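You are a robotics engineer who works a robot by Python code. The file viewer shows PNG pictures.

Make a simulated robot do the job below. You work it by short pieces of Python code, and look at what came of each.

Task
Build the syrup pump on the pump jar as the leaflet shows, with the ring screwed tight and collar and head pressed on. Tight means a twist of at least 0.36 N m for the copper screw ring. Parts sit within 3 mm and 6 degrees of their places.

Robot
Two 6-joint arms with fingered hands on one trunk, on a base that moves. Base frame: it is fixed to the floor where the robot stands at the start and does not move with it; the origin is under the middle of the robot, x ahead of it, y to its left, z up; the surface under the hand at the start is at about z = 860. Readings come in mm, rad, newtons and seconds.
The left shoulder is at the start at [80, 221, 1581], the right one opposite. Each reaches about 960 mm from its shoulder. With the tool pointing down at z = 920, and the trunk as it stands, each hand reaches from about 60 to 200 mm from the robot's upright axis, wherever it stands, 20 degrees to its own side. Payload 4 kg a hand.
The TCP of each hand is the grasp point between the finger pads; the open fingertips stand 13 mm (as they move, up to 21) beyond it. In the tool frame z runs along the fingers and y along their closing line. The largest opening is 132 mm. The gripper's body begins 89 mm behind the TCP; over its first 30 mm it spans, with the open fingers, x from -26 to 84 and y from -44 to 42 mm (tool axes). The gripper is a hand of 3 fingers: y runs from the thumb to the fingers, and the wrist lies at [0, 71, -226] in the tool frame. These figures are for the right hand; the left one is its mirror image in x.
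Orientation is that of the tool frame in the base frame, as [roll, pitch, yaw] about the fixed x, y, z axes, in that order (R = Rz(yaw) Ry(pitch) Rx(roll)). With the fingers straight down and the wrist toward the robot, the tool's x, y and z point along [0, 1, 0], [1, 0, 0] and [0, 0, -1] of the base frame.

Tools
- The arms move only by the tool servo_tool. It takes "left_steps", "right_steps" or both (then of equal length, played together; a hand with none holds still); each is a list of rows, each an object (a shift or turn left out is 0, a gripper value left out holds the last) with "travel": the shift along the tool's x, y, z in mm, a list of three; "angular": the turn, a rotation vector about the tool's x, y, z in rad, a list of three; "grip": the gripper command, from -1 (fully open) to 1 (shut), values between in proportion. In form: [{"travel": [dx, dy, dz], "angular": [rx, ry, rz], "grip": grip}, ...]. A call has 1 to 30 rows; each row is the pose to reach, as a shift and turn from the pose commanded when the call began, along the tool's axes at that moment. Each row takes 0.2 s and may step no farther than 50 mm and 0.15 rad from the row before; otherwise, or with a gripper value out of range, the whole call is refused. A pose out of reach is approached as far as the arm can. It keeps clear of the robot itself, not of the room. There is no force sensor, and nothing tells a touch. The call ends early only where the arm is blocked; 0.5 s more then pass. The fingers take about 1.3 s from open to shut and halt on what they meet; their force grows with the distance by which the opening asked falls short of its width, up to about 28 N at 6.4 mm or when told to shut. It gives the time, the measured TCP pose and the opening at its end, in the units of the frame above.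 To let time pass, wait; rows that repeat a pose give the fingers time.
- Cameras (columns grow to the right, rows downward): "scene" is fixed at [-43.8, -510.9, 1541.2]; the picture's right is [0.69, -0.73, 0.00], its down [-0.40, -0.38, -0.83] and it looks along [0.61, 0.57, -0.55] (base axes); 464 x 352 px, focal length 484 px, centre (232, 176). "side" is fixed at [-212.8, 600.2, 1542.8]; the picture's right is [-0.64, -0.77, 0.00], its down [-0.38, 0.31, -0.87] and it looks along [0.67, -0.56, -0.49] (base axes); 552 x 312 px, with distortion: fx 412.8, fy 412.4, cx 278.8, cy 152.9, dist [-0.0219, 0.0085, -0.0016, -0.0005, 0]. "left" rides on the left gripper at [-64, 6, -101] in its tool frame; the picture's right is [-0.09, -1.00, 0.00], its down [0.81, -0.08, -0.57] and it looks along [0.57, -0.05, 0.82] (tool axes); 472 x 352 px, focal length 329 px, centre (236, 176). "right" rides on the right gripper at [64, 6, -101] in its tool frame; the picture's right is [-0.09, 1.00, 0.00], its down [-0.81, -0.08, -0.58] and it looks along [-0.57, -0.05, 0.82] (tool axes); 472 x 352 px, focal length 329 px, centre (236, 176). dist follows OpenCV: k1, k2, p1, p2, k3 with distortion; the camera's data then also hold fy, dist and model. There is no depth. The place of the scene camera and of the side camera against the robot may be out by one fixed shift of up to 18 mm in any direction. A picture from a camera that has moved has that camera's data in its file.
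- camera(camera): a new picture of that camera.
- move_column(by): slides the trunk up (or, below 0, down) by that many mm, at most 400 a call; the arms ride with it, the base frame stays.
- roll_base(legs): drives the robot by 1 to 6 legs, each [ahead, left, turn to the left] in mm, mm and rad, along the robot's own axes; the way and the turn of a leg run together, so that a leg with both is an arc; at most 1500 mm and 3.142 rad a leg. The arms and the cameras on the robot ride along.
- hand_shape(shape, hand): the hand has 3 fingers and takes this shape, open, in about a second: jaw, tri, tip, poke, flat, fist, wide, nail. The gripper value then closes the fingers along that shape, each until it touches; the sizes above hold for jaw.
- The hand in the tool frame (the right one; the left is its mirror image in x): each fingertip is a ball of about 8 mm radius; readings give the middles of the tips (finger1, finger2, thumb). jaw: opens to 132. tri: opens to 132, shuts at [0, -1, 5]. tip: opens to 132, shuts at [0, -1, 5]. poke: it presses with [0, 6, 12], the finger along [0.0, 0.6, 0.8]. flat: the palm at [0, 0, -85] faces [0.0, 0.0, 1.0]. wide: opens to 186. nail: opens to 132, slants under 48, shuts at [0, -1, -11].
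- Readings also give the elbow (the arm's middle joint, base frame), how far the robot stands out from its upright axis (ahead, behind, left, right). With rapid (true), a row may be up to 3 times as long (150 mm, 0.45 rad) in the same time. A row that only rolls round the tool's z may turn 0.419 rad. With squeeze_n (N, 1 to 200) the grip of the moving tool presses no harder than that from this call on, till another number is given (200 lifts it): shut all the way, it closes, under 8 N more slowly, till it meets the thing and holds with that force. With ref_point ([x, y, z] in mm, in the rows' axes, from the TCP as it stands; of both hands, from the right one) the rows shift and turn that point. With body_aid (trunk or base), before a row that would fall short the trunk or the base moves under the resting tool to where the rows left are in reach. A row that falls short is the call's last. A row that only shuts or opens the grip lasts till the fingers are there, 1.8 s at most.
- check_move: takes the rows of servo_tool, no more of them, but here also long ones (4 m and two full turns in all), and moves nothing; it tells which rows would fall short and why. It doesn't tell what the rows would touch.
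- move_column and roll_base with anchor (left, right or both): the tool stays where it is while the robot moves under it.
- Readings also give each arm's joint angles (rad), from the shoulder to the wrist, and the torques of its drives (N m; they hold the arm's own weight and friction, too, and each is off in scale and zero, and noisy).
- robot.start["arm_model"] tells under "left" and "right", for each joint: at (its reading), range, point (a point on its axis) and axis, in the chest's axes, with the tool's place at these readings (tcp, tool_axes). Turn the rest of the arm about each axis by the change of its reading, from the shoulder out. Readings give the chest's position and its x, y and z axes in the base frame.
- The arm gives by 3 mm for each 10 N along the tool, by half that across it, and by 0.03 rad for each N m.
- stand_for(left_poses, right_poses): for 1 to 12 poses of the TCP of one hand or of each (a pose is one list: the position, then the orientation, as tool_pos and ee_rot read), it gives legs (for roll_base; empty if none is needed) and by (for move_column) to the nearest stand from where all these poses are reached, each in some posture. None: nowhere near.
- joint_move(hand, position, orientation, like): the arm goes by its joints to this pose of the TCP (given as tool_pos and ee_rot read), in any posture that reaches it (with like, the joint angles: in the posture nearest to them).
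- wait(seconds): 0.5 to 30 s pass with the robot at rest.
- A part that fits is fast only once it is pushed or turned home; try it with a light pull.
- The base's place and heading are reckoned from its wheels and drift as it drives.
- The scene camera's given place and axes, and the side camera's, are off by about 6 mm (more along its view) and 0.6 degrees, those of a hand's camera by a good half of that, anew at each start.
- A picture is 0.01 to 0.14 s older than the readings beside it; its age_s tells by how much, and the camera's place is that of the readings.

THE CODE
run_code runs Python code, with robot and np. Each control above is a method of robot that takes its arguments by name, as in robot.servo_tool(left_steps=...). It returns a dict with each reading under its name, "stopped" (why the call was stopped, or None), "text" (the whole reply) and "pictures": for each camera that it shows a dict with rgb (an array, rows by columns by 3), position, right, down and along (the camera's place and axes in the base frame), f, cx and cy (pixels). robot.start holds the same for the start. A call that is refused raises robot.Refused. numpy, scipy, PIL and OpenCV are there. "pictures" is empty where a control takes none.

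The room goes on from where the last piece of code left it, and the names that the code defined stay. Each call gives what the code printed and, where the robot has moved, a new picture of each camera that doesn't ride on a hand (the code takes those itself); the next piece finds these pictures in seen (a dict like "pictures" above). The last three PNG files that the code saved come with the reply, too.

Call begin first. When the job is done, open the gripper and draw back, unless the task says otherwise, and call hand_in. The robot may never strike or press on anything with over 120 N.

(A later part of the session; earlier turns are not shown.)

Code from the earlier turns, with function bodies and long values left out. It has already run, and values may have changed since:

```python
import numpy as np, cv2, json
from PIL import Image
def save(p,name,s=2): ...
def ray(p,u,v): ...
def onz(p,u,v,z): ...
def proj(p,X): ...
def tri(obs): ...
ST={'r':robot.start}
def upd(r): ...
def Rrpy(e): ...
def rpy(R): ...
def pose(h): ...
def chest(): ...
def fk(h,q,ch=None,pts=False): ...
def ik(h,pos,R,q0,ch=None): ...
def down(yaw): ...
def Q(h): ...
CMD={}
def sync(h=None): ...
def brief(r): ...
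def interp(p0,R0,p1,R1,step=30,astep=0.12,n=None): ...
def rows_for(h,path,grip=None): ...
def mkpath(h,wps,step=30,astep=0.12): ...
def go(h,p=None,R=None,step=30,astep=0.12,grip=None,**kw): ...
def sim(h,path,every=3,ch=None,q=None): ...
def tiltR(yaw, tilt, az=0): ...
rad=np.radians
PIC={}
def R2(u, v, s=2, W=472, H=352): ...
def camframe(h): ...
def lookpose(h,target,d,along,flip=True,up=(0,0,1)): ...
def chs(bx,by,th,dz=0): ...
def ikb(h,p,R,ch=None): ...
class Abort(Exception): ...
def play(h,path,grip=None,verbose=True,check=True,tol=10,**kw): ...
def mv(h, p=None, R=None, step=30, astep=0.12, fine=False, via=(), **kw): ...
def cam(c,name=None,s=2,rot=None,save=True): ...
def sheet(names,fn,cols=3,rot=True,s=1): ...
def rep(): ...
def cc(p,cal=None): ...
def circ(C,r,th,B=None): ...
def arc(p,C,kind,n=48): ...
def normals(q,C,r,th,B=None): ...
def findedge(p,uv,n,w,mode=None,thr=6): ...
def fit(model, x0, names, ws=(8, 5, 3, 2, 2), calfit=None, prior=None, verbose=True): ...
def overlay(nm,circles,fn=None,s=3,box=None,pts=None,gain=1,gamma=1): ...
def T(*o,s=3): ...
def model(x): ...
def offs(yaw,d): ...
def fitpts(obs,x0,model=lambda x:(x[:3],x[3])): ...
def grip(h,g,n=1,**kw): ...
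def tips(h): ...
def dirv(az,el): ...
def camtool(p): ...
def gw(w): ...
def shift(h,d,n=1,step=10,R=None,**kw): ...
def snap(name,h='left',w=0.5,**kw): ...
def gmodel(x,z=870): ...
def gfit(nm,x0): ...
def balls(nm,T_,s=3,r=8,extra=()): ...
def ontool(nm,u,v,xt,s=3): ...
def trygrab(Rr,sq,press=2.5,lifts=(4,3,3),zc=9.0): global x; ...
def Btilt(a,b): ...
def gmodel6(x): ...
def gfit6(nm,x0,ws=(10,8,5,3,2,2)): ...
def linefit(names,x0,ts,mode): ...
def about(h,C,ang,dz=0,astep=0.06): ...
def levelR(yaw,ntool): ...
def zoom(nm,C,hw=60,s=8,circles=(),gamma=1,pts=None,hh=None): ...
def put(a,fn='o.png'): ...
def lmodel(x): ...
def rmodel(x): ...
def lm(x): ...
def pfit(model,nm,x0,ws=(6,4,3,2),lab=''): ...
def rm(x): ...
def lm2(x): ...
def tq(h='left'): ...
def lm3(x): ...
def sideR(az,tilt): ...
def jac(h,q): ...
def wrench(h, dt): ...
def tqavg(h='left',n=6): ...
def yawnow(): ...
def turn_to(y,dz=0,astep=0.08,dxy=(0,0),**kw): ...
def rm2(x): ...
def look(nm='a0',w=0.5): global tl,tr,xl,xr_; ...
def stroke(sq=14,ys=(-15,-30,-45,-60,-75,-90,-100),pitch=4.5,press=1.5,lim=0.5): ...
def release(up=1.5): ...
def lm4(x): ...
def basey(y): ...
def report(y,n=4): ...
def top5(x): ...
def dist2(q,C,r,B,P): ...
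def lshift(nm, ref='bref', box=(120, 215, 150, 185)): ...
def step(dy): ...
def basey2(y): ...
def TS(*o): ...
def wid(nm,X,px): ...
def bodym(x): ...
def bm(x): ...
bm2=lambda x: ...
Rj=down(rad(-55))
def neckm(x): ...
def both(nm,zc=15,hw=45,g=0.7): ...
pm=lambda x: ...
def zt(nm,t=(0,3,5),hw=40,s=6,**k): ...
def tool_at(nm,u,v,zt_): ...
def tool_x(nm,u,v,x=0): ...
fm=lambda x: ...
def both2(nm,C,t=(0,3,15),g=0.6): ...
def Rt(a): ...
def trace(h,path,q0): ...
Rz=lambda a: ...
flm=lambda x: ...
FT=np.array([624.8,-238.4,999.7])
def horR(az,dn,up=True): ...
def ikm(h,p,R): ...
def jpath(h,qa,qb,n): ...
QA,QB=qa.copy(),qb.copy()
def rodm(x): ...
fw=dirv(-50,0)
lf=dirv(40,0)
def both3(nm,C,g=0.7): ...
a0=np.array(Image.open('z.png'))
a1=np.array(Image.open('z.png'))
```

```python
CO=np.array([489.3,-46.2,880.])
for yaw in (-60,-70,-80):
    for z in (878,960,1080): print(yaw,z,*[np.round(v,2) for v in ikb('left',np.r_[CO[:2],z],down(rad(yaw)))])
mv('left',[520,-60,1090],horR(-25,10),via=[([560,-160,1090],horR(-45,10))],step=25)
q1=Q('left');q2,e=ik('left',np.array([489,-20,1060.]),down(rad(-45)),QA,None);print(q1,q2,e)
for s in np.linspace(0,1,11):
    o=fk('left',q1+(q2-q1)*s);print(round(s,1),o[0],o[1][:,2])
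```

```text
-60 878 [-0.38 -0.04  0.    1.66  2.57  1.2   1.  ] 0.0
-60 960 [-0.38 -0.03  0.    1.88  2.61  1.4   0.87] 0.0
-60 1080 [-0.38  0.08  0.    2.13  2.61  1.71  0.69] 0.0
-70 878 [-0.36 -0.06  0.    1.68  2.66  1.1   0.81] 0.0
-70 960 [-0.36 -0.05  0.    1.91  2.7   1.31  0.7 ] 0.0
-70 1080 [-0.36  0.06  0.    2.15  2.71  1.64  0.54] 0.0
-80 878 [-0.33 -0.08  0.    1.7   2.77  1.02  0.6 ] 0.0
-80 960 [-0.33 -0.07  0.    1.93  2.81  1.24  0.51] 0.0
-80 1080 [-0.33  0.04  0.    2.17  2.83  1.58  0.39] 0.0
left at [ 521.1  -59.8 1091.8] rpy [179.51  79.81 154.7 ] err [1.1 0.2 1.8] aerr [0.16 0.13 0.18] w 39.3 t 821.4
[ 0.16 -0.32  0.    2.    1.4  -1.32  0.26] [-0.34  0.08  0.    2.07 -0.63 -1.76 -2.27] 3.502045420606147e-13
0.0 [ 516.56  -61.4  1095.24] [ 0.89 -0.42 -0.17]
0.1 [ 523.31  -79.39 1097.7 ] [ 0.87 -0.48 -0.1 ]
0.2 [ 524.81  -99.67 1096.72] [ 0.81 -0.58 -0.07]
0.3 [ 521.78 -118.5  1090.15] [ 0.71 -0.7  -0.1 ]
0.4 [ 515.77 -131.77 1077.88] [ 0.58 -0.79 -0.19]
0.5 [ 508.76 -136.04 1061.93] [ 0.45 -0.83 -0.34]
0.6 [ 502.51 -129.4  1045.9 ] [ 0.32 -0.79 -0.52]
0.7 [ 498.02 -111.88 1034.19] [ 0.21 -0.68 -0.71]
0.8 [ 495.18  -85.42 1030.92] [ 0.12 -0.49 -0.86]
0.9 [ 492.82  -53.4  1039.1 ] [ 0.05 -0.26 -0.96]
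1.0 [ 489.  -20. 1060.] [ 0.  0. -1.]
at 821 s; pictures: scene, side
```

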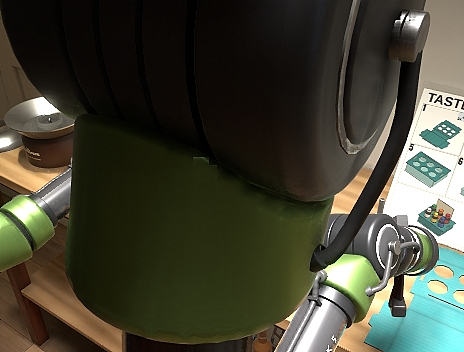

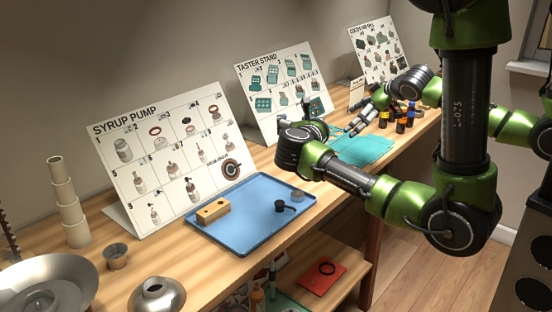

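```python
mv('left',[510,20,1090],horR(-15,10),step=25)
q1=Q('left');q2,e=ik('left',np.array([489,30,1060.]),down(rad(-40)),QA,None)
pp=jpath('left',q1,q2,27);print(np.min([p for p,R in pp],0),np.max([p for p,R in pp],0))
for i in (0,9,18): play('left',pp[i:i+9],verbose=False)
print(Q('left'))
Rc=down(rad(-78))
grip('left',gw(52),squeeze_n=5)
mv('left',np.r_[CO[:2],935],Rc,via=[(np.r_[CO[:2],990],Rc)],step=20)
snap('v1')
cm=lambda x:[(np.array(x[:3]),19.5,'far',None),(np.array(x[:3]),5.4,'all',None)]
x,t=pfit(cm,'v1',CO)
overlay('v1',cm(x),'z.png',s=3)
```

```text
left at [ 509.6   20.1 1090.4] rpy [-179.45   79.7   165.13] err [-0.4  0.1  0.4] aerr [-0.02  0.32 -0.41] w 39.3 t 822.8
[ 489.    -65.81 1029.13] [ 523.53   30.   1093.67]
[-0.23  0.05  0.    2.11 -0.62 -1.76 -2.29]
left at [488.7 -45.  933.1] rpy [179.97  -0.17 -77.92] err [-0.6  1.2 -1.9] aerr [-0.18 -0.    0.08] w 52.0 t 832.7
v1  [490.09 -47.85 880.83] tool [ 2.2   0.55 52.74]
at 833 s; pictures: scene, side, z.png
```

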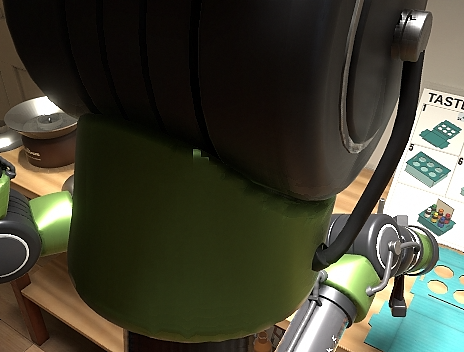

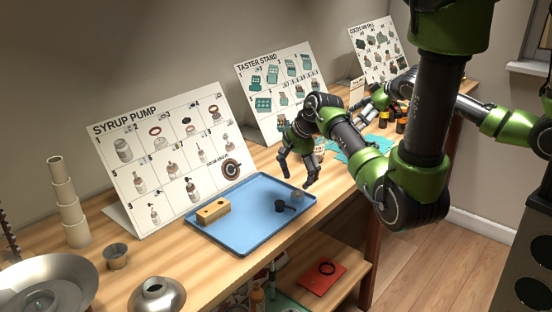

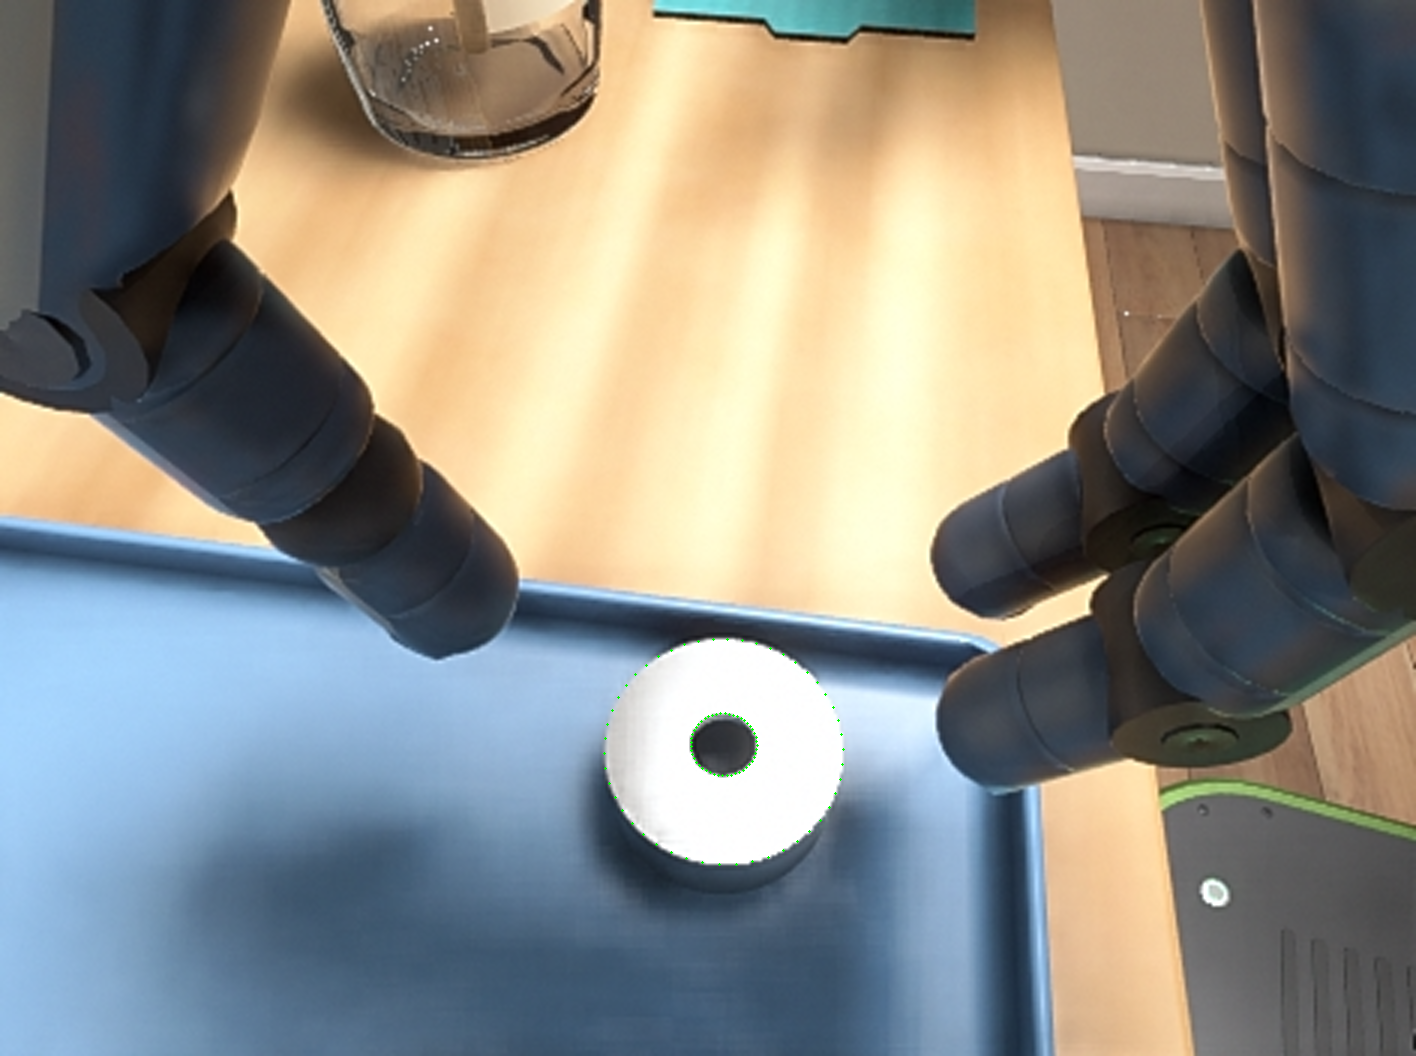

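```python
COm=np.array([489.8,-47.3,880.])
grip('left',gw(46),squeeze_n=5)
Pg=COm-Rc@np.array([0,0.9,0]);Pg[2]=879.5
mv('left',Pg+[0,0,20],Rc,step=10)
snap('v2');cm2=lambda x:cm([x[0],x[1],880.2])
x=fit(cm2,COm[:2],['v2'],ws=(6,4,3,2));P,R=camtool(PIC['v2']);t=R.T@(np.r_[x,880.2]-P);print(x,t)
x3,t3=pfit(cm,'v2',np.r_[x,880.2])
d=Rc@np.array([t[0],t[1]-0.9,0]);d=np.clip(d,-2.5,2.5)
shift('left',d+[0,0,-8],step=4)
shift('left',[0,0,-11.5],step=3)
snap('v3');x3,t3=pfit(cm,'v3',x3)
overlay('v3',cm(x3),'z.png',s=3)
```

```text
left at [492.8 -48.5 900.3] rpy [179.97   0.17 -78.38] err [ 2.12 -1.39  0.8 ] aerr [ 0.16  0.07 -0.38] w 45.3 t 835.3
med res {'v2': 0.22}
[489.34 -45.5 ] [-1.19  2.4  18.97]
v2  [489.5  -46.23 878.94] tool [-0.44  2.39 20.23]
left at [489.9 -46.6 894.4] rpy [-179.91    0.11  -78.21] err [ 0.93 -0.34  2.9 ] aerr [ 0.13 -0.07 -0.21] w 45.3 t 836.8
left at [490.5 -46.8 882.2] rpy [179.97   0.11 -78.21] err [ 1.53 -0.54  2.2 ] aerr [ 0.11  0.06 -0.21] w 45.3 t 837.9
v3  [489.36 -45.87 879.97] tool [-0.11  0.81  1.72]
at 838 s; pictures: scene, side, z.png
```

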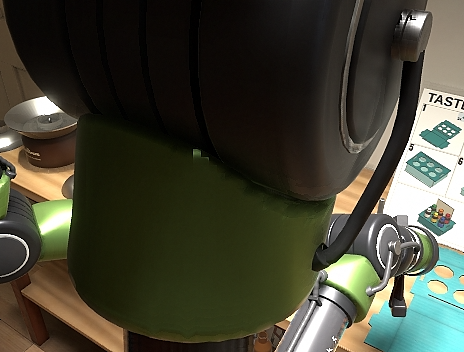

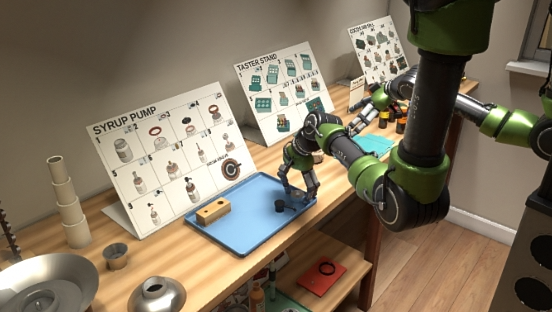

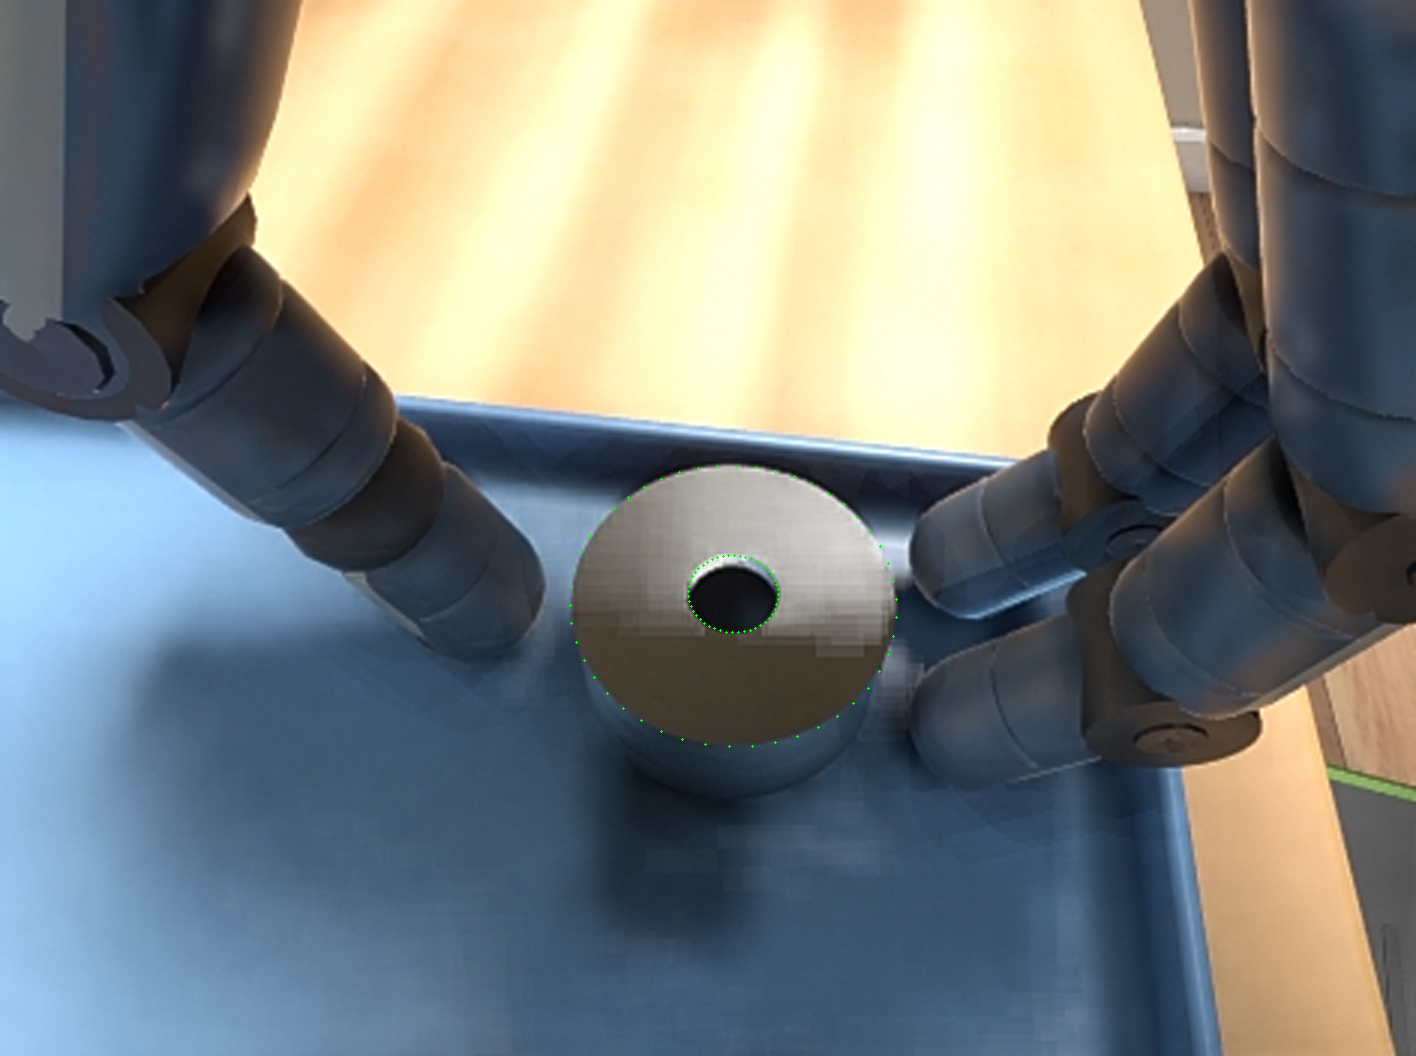

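```python
shift('left',[0,0,-2.3],step=1.2)
r=grip('left',1,squeeze_n=5);print(r['left_gripper_width'],tips('left'))
r=grip('left',1,n=2,squeeze_n=8);print(r['left_gripper_width'],tips('left'))
snap('v4');x3,t3=pfit(cm,'v4',x3)
shift('left',[0,0,8],step=3)
snap('v5');x3,t3=pfit(cm,'v5',x3+[0,0,8])
upd(robot.wait(seconds=2));snap('v6');x3,t3=pfit(cm,'v6',x3)
put(np.hstack([zt(n,(0,0,5),hw=80,s=4) for n in ('v4','v6')]),'z.png')
```

```text
left at [491.5 -47.1 878.9] rpy [179.97   0.11 -78.21] err [ 2.53 -0.84  1.2 ] aerr [ 0.11  0.06 -0.21] w 45.3 t 839.1
31.1 [[-12.5  24.2   4.9]
 [ 11.2  25.    4.8]
 [ -0.3 -24.    4.3]]
31.1 [[-12.5  24.2   4.9]
 [ 12.4  24.1   4.4]
 [ -0.3 -24.    4.3]]
v4  [489.91 -46.95 879.1 ] tool [-0.15  1.61 -1.5 ]
left at [492.1 -47.7 886.8] rpy [179.97   0.11 -78.21] err [ 3.13 -1.44  1.1 ] aerr [ 0.11  0.06 -0.21] w 30.5 t 842.3
v5  [489.71 -46.31 888.66] tool [-0.04  1.51 -1.28]
v6  [489.51 -46.31 888.67] tool [-0.05  1.51 -1.3 ]
at 845 s; pictures: scene, side, z.png
```

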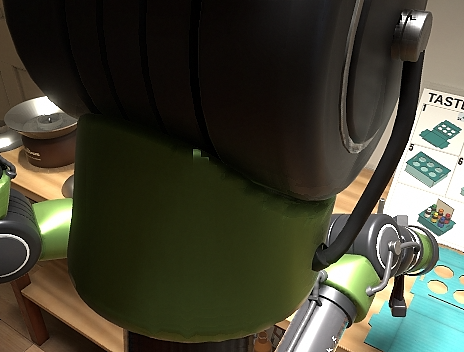

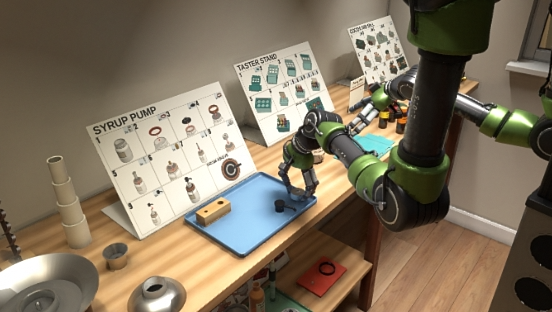

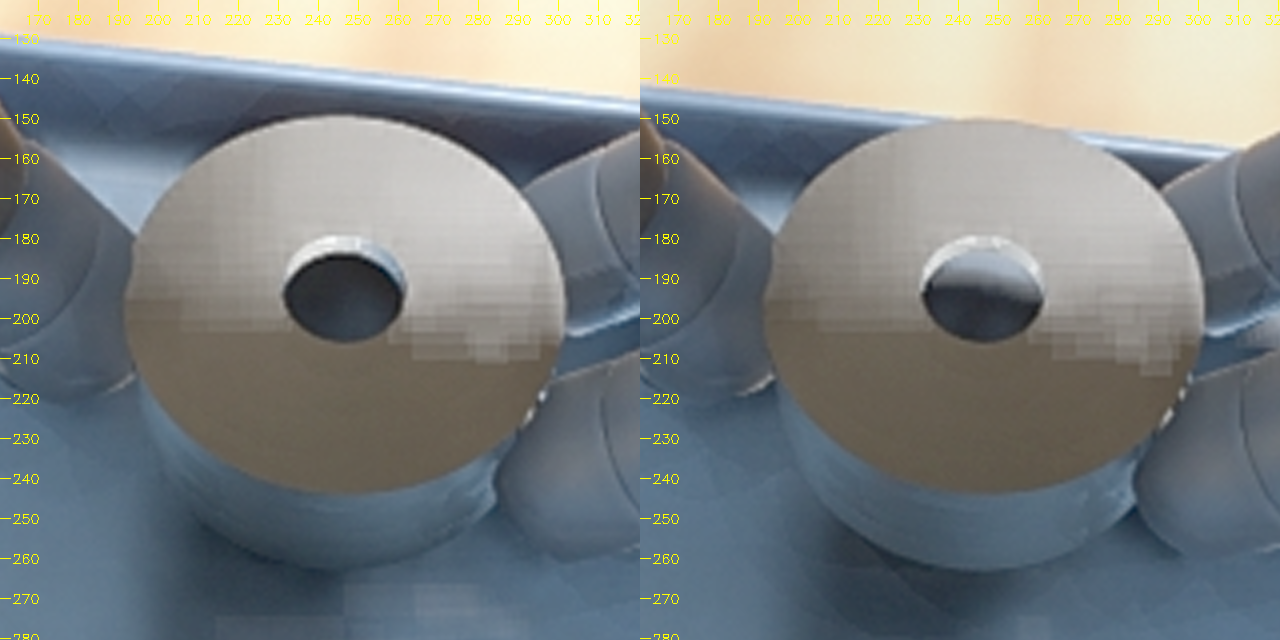

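```python
shift('left',[0,0,40],step=8)
Pc=np.r_[FT[:2],1075]-Rj@np.array([0,1.5,0])
mv('left',Pc,Rj,via=[([500,-60,1080],down(rad(-65)))],step=18)
RT=FT+[0,0,44]
snap('v7');cam('right','v7r',save=False)
a=zt('v7',(0,0,30),hw=85,s=5);b=zoom('v7r',FT+[0,0,50],hw=60,hh=85,s=5,gamma=0.7)
put(np.hstack([a,b]),'z.png')
P,R=camtool(PIC['v7']);x3,t3=pfit(cm,'v7',P+R@t3)
```

```text
left at [490.9 -47.  926.3] rpy [-179.91    0.11  -78.21] err [ 1.93 -0.74  0.6 ] aerr [ 0.13 -0.07 -0.21] w 30.5 t 846.8
left at [ 626.7 -238.9 1076. ] rpy [179.97   0.17 -55.  ] err [ 0.67 -1.36  1.  ] aerr [ 0.12  0.13 -0.  ] w 30.7 t 851.9
v7  [ 625.85 -239.19 1077.81] tool [-0.29  1.44 -1.42]
at 852 s; pictures: scene, side, z.png
```

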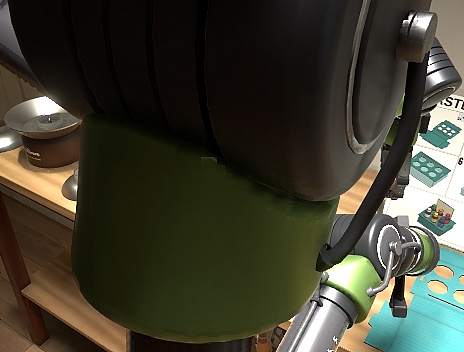

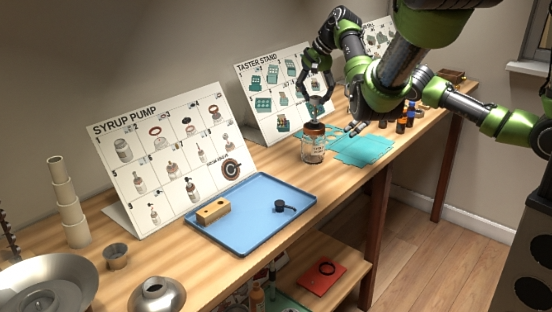

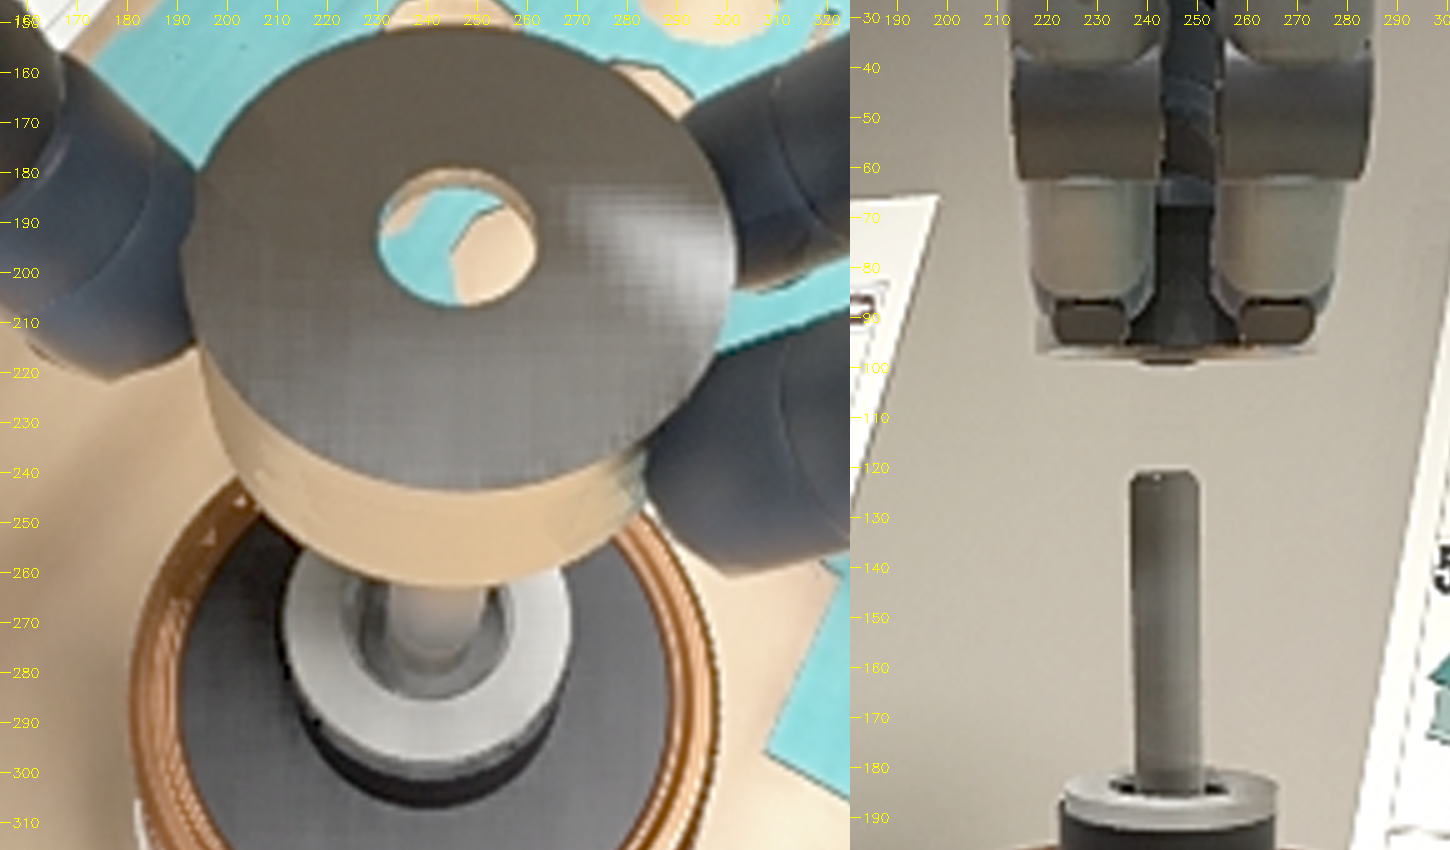

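```python
print('flange',tool_at('v7',240,270,76.3),'rod base',tool_at('v7',241.5,272,82))
shift('left',Rj@np.array([-1.5,-0.8,0])+[0,0,-12],step=4)
shift('left',[0,0,-13],step=3)
def both4(nm,C,t=(0,1.5,0),hw=42,g=0.7):
    snap(nm);cam('right',nm+'r',save=False)
    a=zt(nm,t,hw=hw,s=420//hw);b=zoom(nm+'r',C,hw=42,s=10,gamma=g)
    put(np.hstack([a,b]),'z.png')
both4('v8',RT+[0,0,-5],hw=30)
```

```text
flange [-0.8   0.86 76.3 ] rod base [ 0.14  1.73 82.  ]
left at [ 626.  -237.2 1064.3] rpy [179.97   0.17 -55.  ] err [ 0.18 -1.35  1.3 ] aerr [ 0.12  0.13 -0.  ] w 30.7 t 853.7
left at [ 625.5 -236.2 1052. ] rpy [179.97   0.17 -55.  ] err [-0.32 -0.35  2.  ] aerr [ 0.12  0.13 -0.  ] w 30.7 t 855.0
at 856 s; pictures: scene, side, z.png
```

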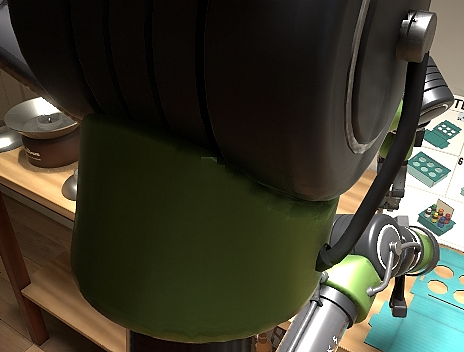

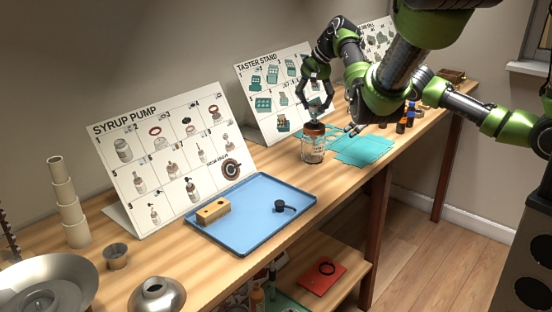

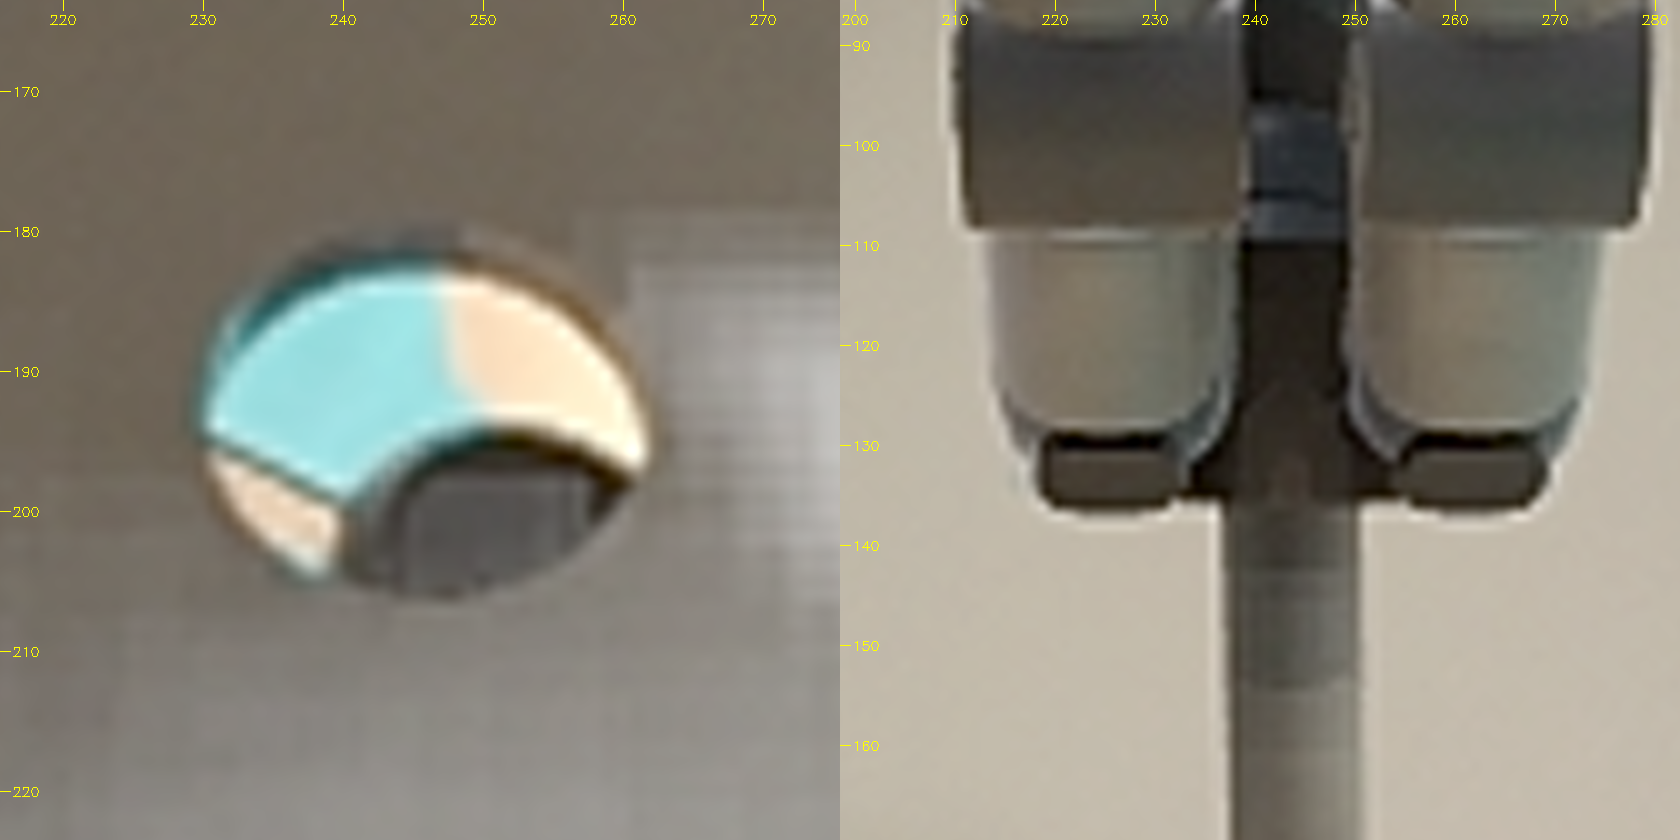

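```python
shift('left',Rj@np.array([0,2.3,0])+[0,0,-1],step=3)
shift('left',[0,0,-2.5],step=1.5)
both4('v9',RT+[0,0,-5],hw=30)
```

```text
left at [ 624.3 -237.3 1050.5] rpy [-179.91    0.17  -55.  ] err [ 0.36 -0.13  1.5 ] aerr [ 0.19  0.02 -0.  ] w 30.7 t 856.1
left at [ 624.6 -237.3 1046.9] rpy [179.97   0.17 -55.  ] err [ 0.66 -0.13  0.4 ] aerr [ 0.12  0.13 -0.  ] w 30.7 t 857.0
at 858 s; pictures: scene, side, z.png
```

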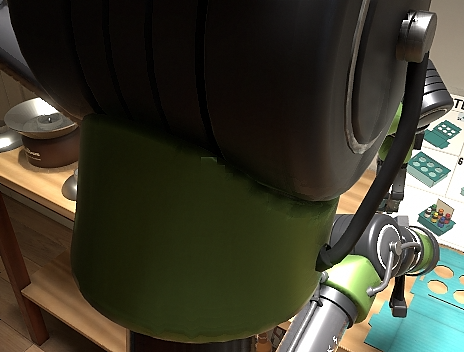

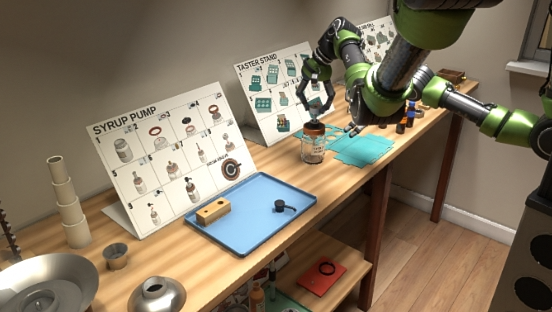

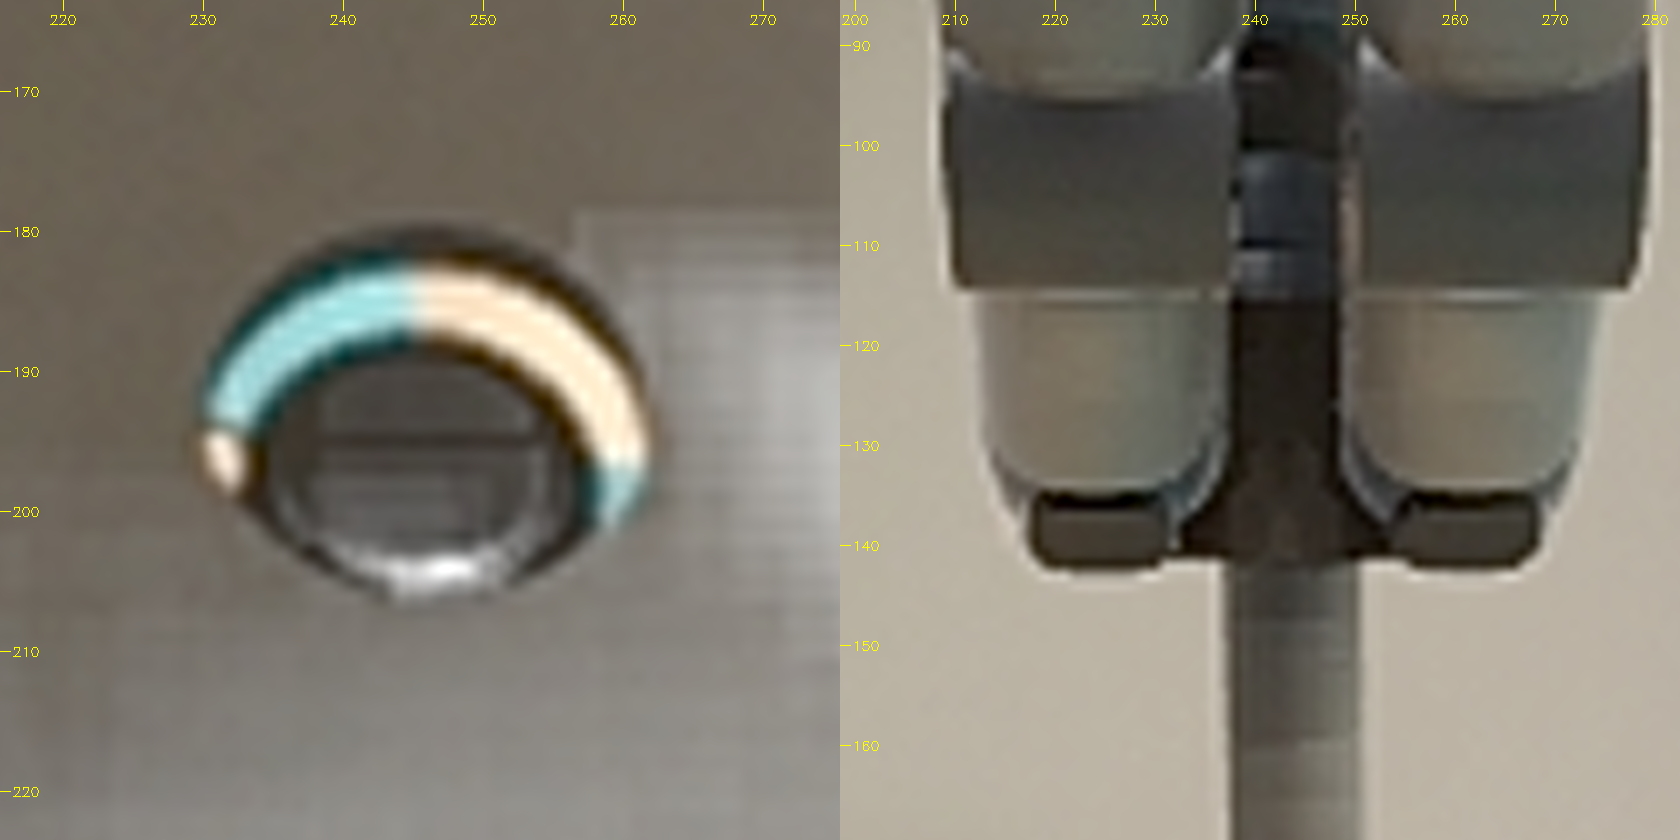

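```python
shift('left',[0,0,-7],step=1.5)
shift('left',Rj@np.array([0.6,-1.2,0])+[0,0,-21],step=2.5)
both4('v10',FT+[0,0,5],t=(0,1.5,12),hw=70)
```

```text
left at [ 625.3 -238.9 1040. ] rpy [179.97   0.17 -55.  ] err [ 1.36 -1.73  0.5 ] aerr [ 0.12  0.13 -0.  ] w 30.7 t 858.9
left at [ 626.3 -238.3 1020.8] rpy [179.97   0.17 -55.  ] err [ 1.03 -1.33  2.3 ] aerr [ 0.12  0.13 -0.  ] w 30.7 t 860.9
at 861 s; pictures: scene, side, z.png
```

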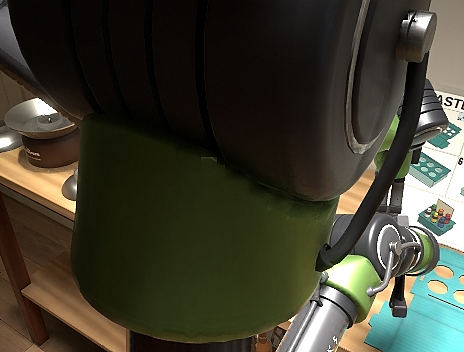

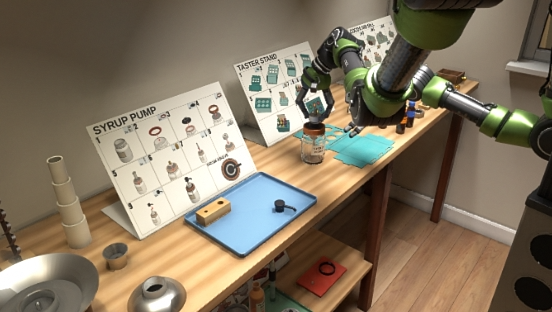

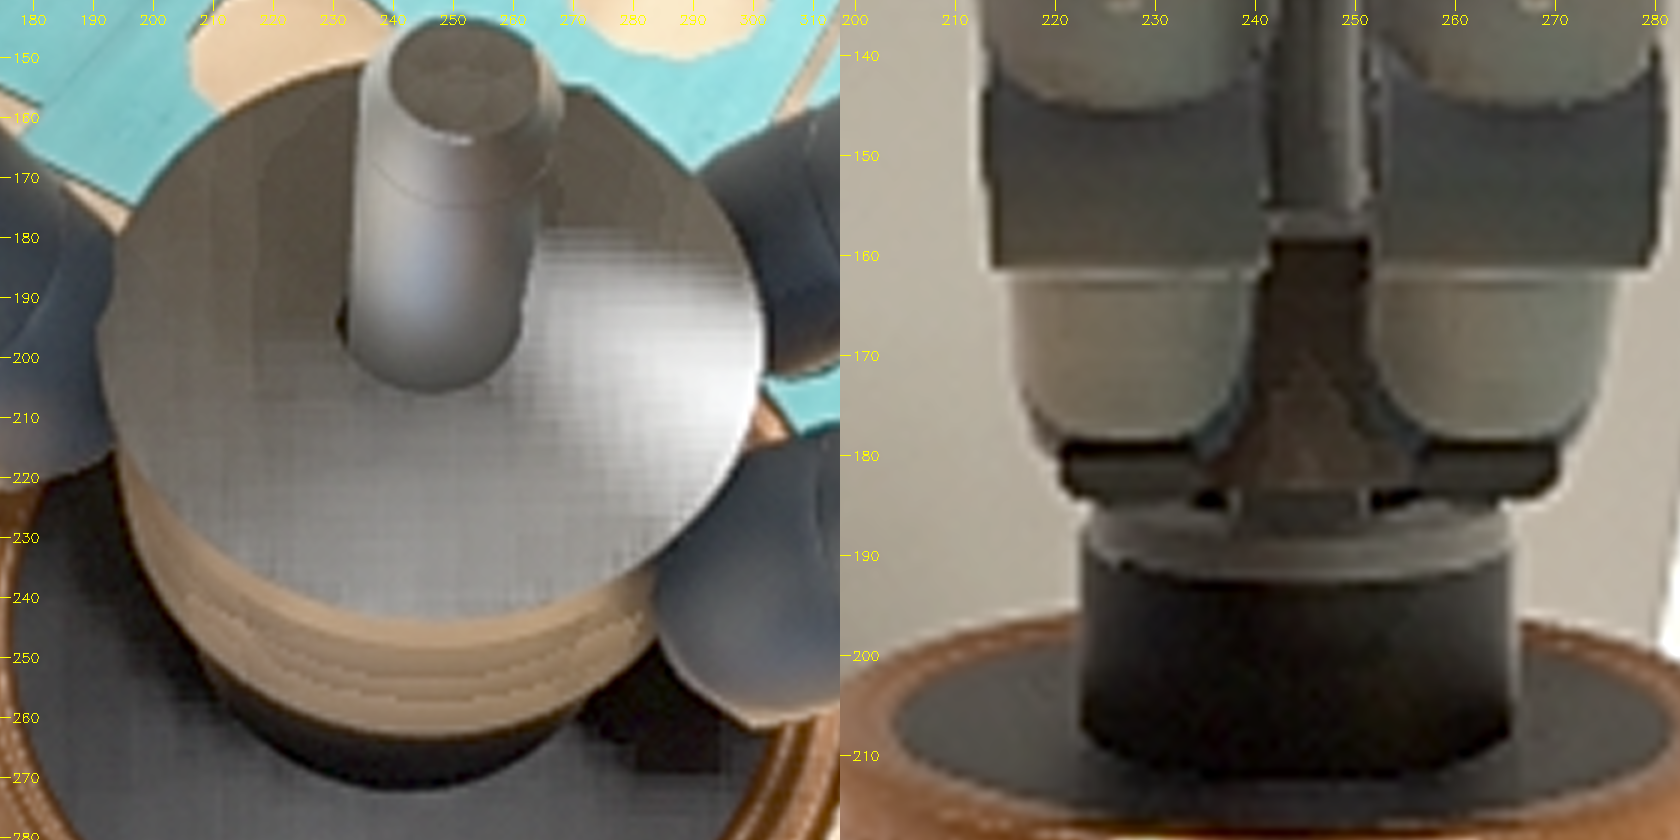

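```python
def relfit(nm,zn):
    P,R=camtool(PIC[nm])
    nb=lambda x:[(P+R@np.array([x[0],x[1],zn]),16.1,(125,235),None)]
    x=fit(nb,[0,1.0],[nm],ws=(5,3,2),verbose=False)
    ld=lambda x:[(P+R@np.array([x[0],x[1],zn]),31.0,(100,260),None)]
    cb=lambda x:[(P+R@np.array([x[0],x[1],15.6]),19.5,(130,230),None)]
    y=fit(cb,[0,1.5],[nm],ws=(4,3,2),verbose=False)
    print('neck base',x,'collar bottom',y)
    return nb(x)+cb(y)
cs=relfit('v10',36.5)
put(zt('v10',(0,1.5,20),hw=80,s=6,circles=cs),'z.png')
```

```text
neck base [0.34 0.66] collar bottom [0.17 1.4 ]
at 861 s; pictures: z.png
```

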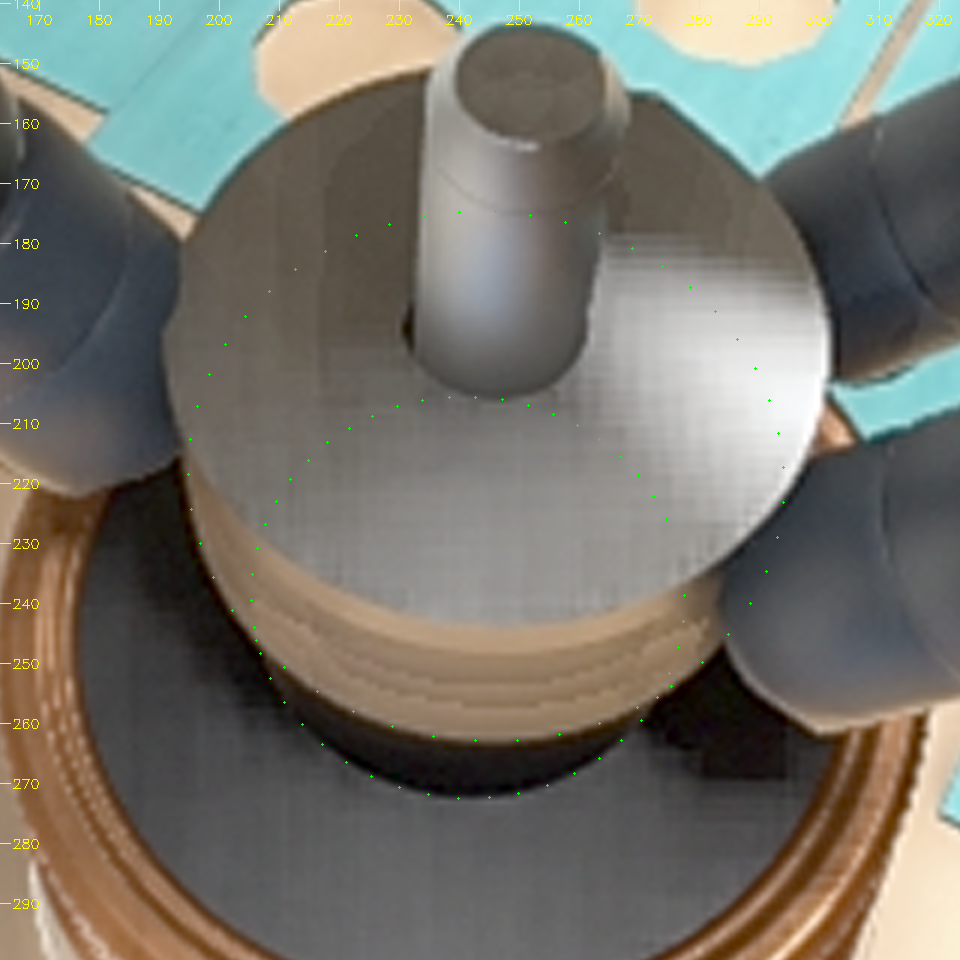

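```python
def tqm(n=3):
    v=[]
    for k in range(n): upd(robot.wait(seconds=0.5));v.append(tq('left'))
    return np.mean(v,0)
shift('left',Rj@np.array([0,-0.6,0])+[0,0,-1.5],step=1.5,verbose=False)
T0=tqm()
def stepdown(dz,nm,d=(0,0,0)):
    shift('left',np.array(d)+[0,0,-dz],step=1.0,verbose=False)
    Tn=tqm(2);w=wrench('left',Tn-T0);cam('left',nm,save=False);cam('right',nm+'r',save=False)
    print(nm,'cmd z',CMD['left'][0][2].round(1),'meas',pose('left')[0],'F',np.round(w[:3],1),'dT',np.round(Tn-T0,2),'w',ST['r']['left_gripper_width'])
for k in range(3): stepdown(3,f'w{k}')
def strip(names,C,t=(0,1.5,12),g=0.7):
    a=np.hstack([zt(n,t,hw=80,s=3) for n in names]);b=np.hstack([zoom(n+'r',C,hw=40,s=6,gamma=g) for n in names]);put(np.vstack([a,b]),'z.png')
strip(['w0','w1','w2'],FT)
```

```text
w0 cmd z 1014.0 meas [ 627.3 -237.6 1015.1] F [0.5 0.5 0.5] dT [ 0.45  0.21 -0.04  0.07 -0.03 -0.1  -0.03] w 30.7
w1 cmd z 1011.0 meas [ 628.1 -237.7 1012.3] F [-0.   0.2  0.1] dT [ 0.02 -0.06  0.1  -0.04 -0.   -0.02 -0.07] w 30.7
w2 cmd z 1008.0 meas [ 626.2 -237.6 1011. ] F [ 0.5  0.6 -1.5] dT [ 0.46 -0.87 -0.21 -0.53 -0.13  0.02 -0.03] w 30.7
at 870 s; pictures: scene, side, z.png
```

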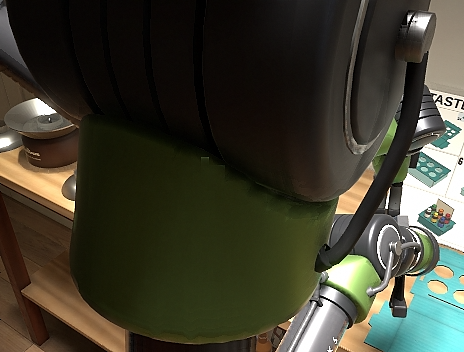

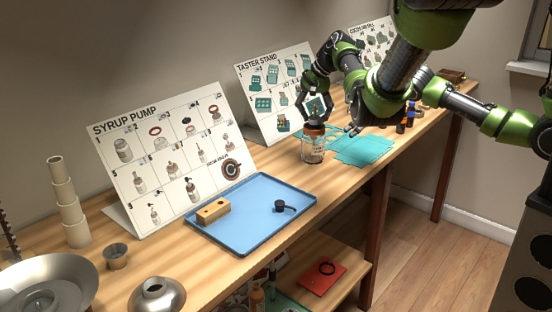

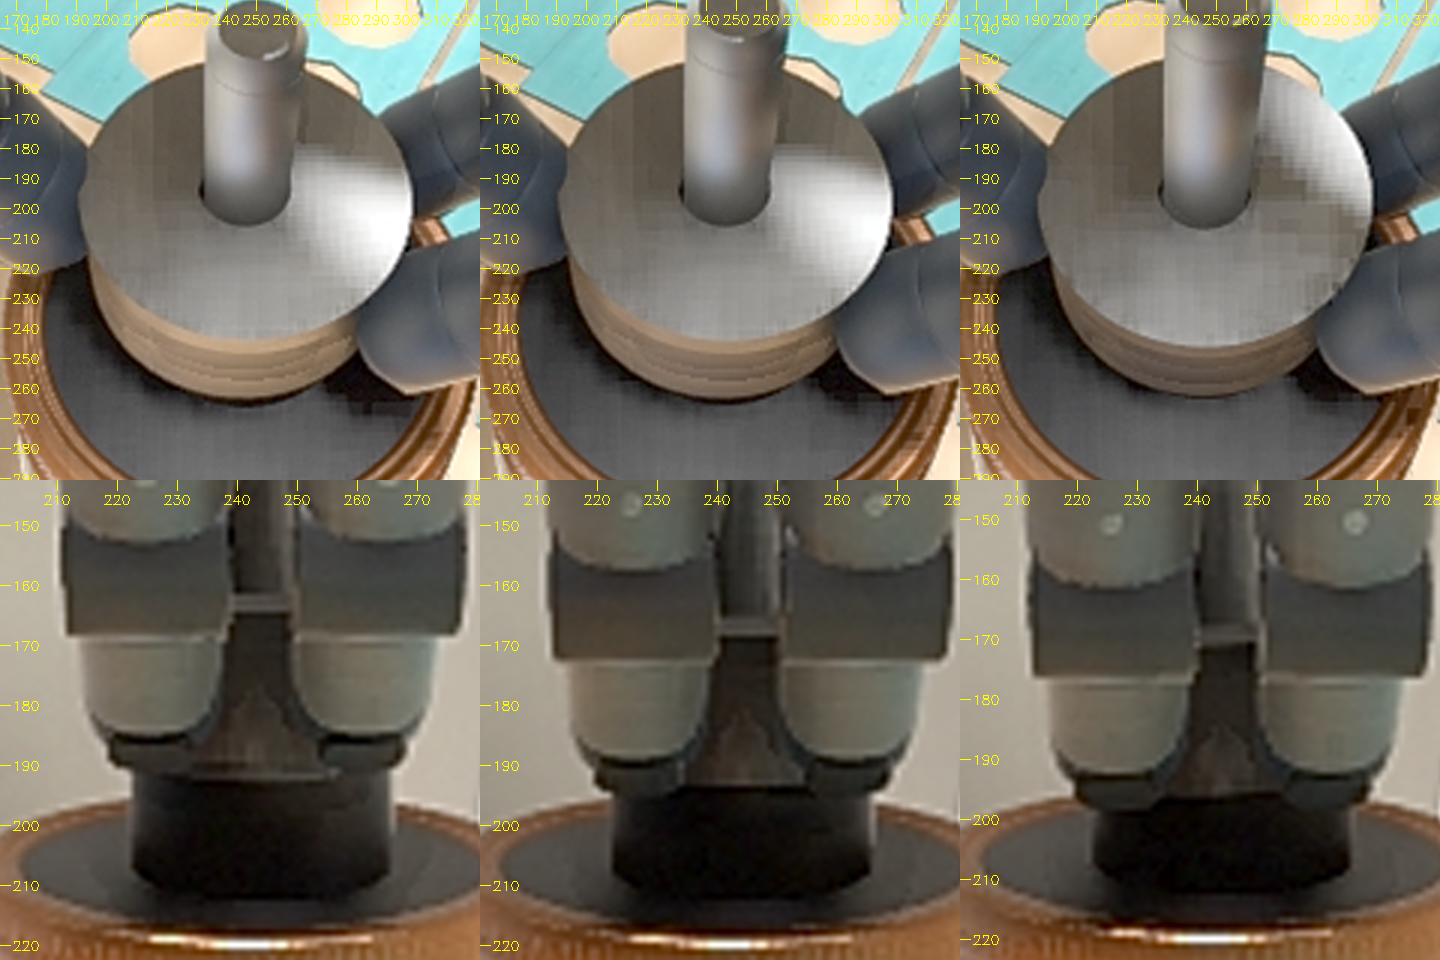

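```python
def tiltfit(nm,x0=None):
    P,R=camtool(PIC[nm])
    def m(x):
        B=Btilt(*x[3:5]);C=np.array(x[:3]);return [(C,19.5,'all',None,None,B),(C-17*B[:,2],19.5,(135,225),None,None,B)]
    x=fit(m,np.r_[P+R@[0,1.5,-1.3],0,0] if x0 is None else x0,[nm],ws=(5,4,3,2),verbose=False)
    n=Btilt(*x[3:5])[:,2];print(nm,'tool',R.T@(x[:3]-P),'base',x[:3],'n in Rj',Rj.T@n,'tilt',np.degrees(np.arccos(n[2])).round(1));return x,m(x)
for n in ('w0','w1','w2'): tiltfit(n)
stepdown(0.0,'w3',d=Rj@np.array([1.1,0,0]));tiltfit('w3')
strip(['w1','w2','w3'],FT)
```

```text
w0 tool [-0.4   1.54 -0.52] base [ 624.15 -237.07 1014.99] n in Rj [-0.07  0.01 -1.  ] tilt 4.2
w1 tool [-0.41  1.5  -0.5 ] base [ 625.07 -236.94 1012.9 ] n in Rj [-0.08  0.01 -1.  ] tilt 4.4
w2 tool [-0.    1.42 -1.  ] base [ 624.5  -237.85 1011.19] n in Rj [-0.06 -0.01 -1.  ] tilt 3.4
w3 cmd z 1008.0 meas [ 626.  -238.4 1008.4] F [1.3 0.2 0.5] dT [ 0.5   0.53 -0.28  0.13 -0.06  0.02 -0.06] w 30.7
w3 tool [ 0.37  1.44 -0.61] base [ 625.61 -238.61 1009.03] n in Rj [-0.02  0.   -1.  ] tilt 0.9
at 872 s; pictures: scene, side, z.png
```

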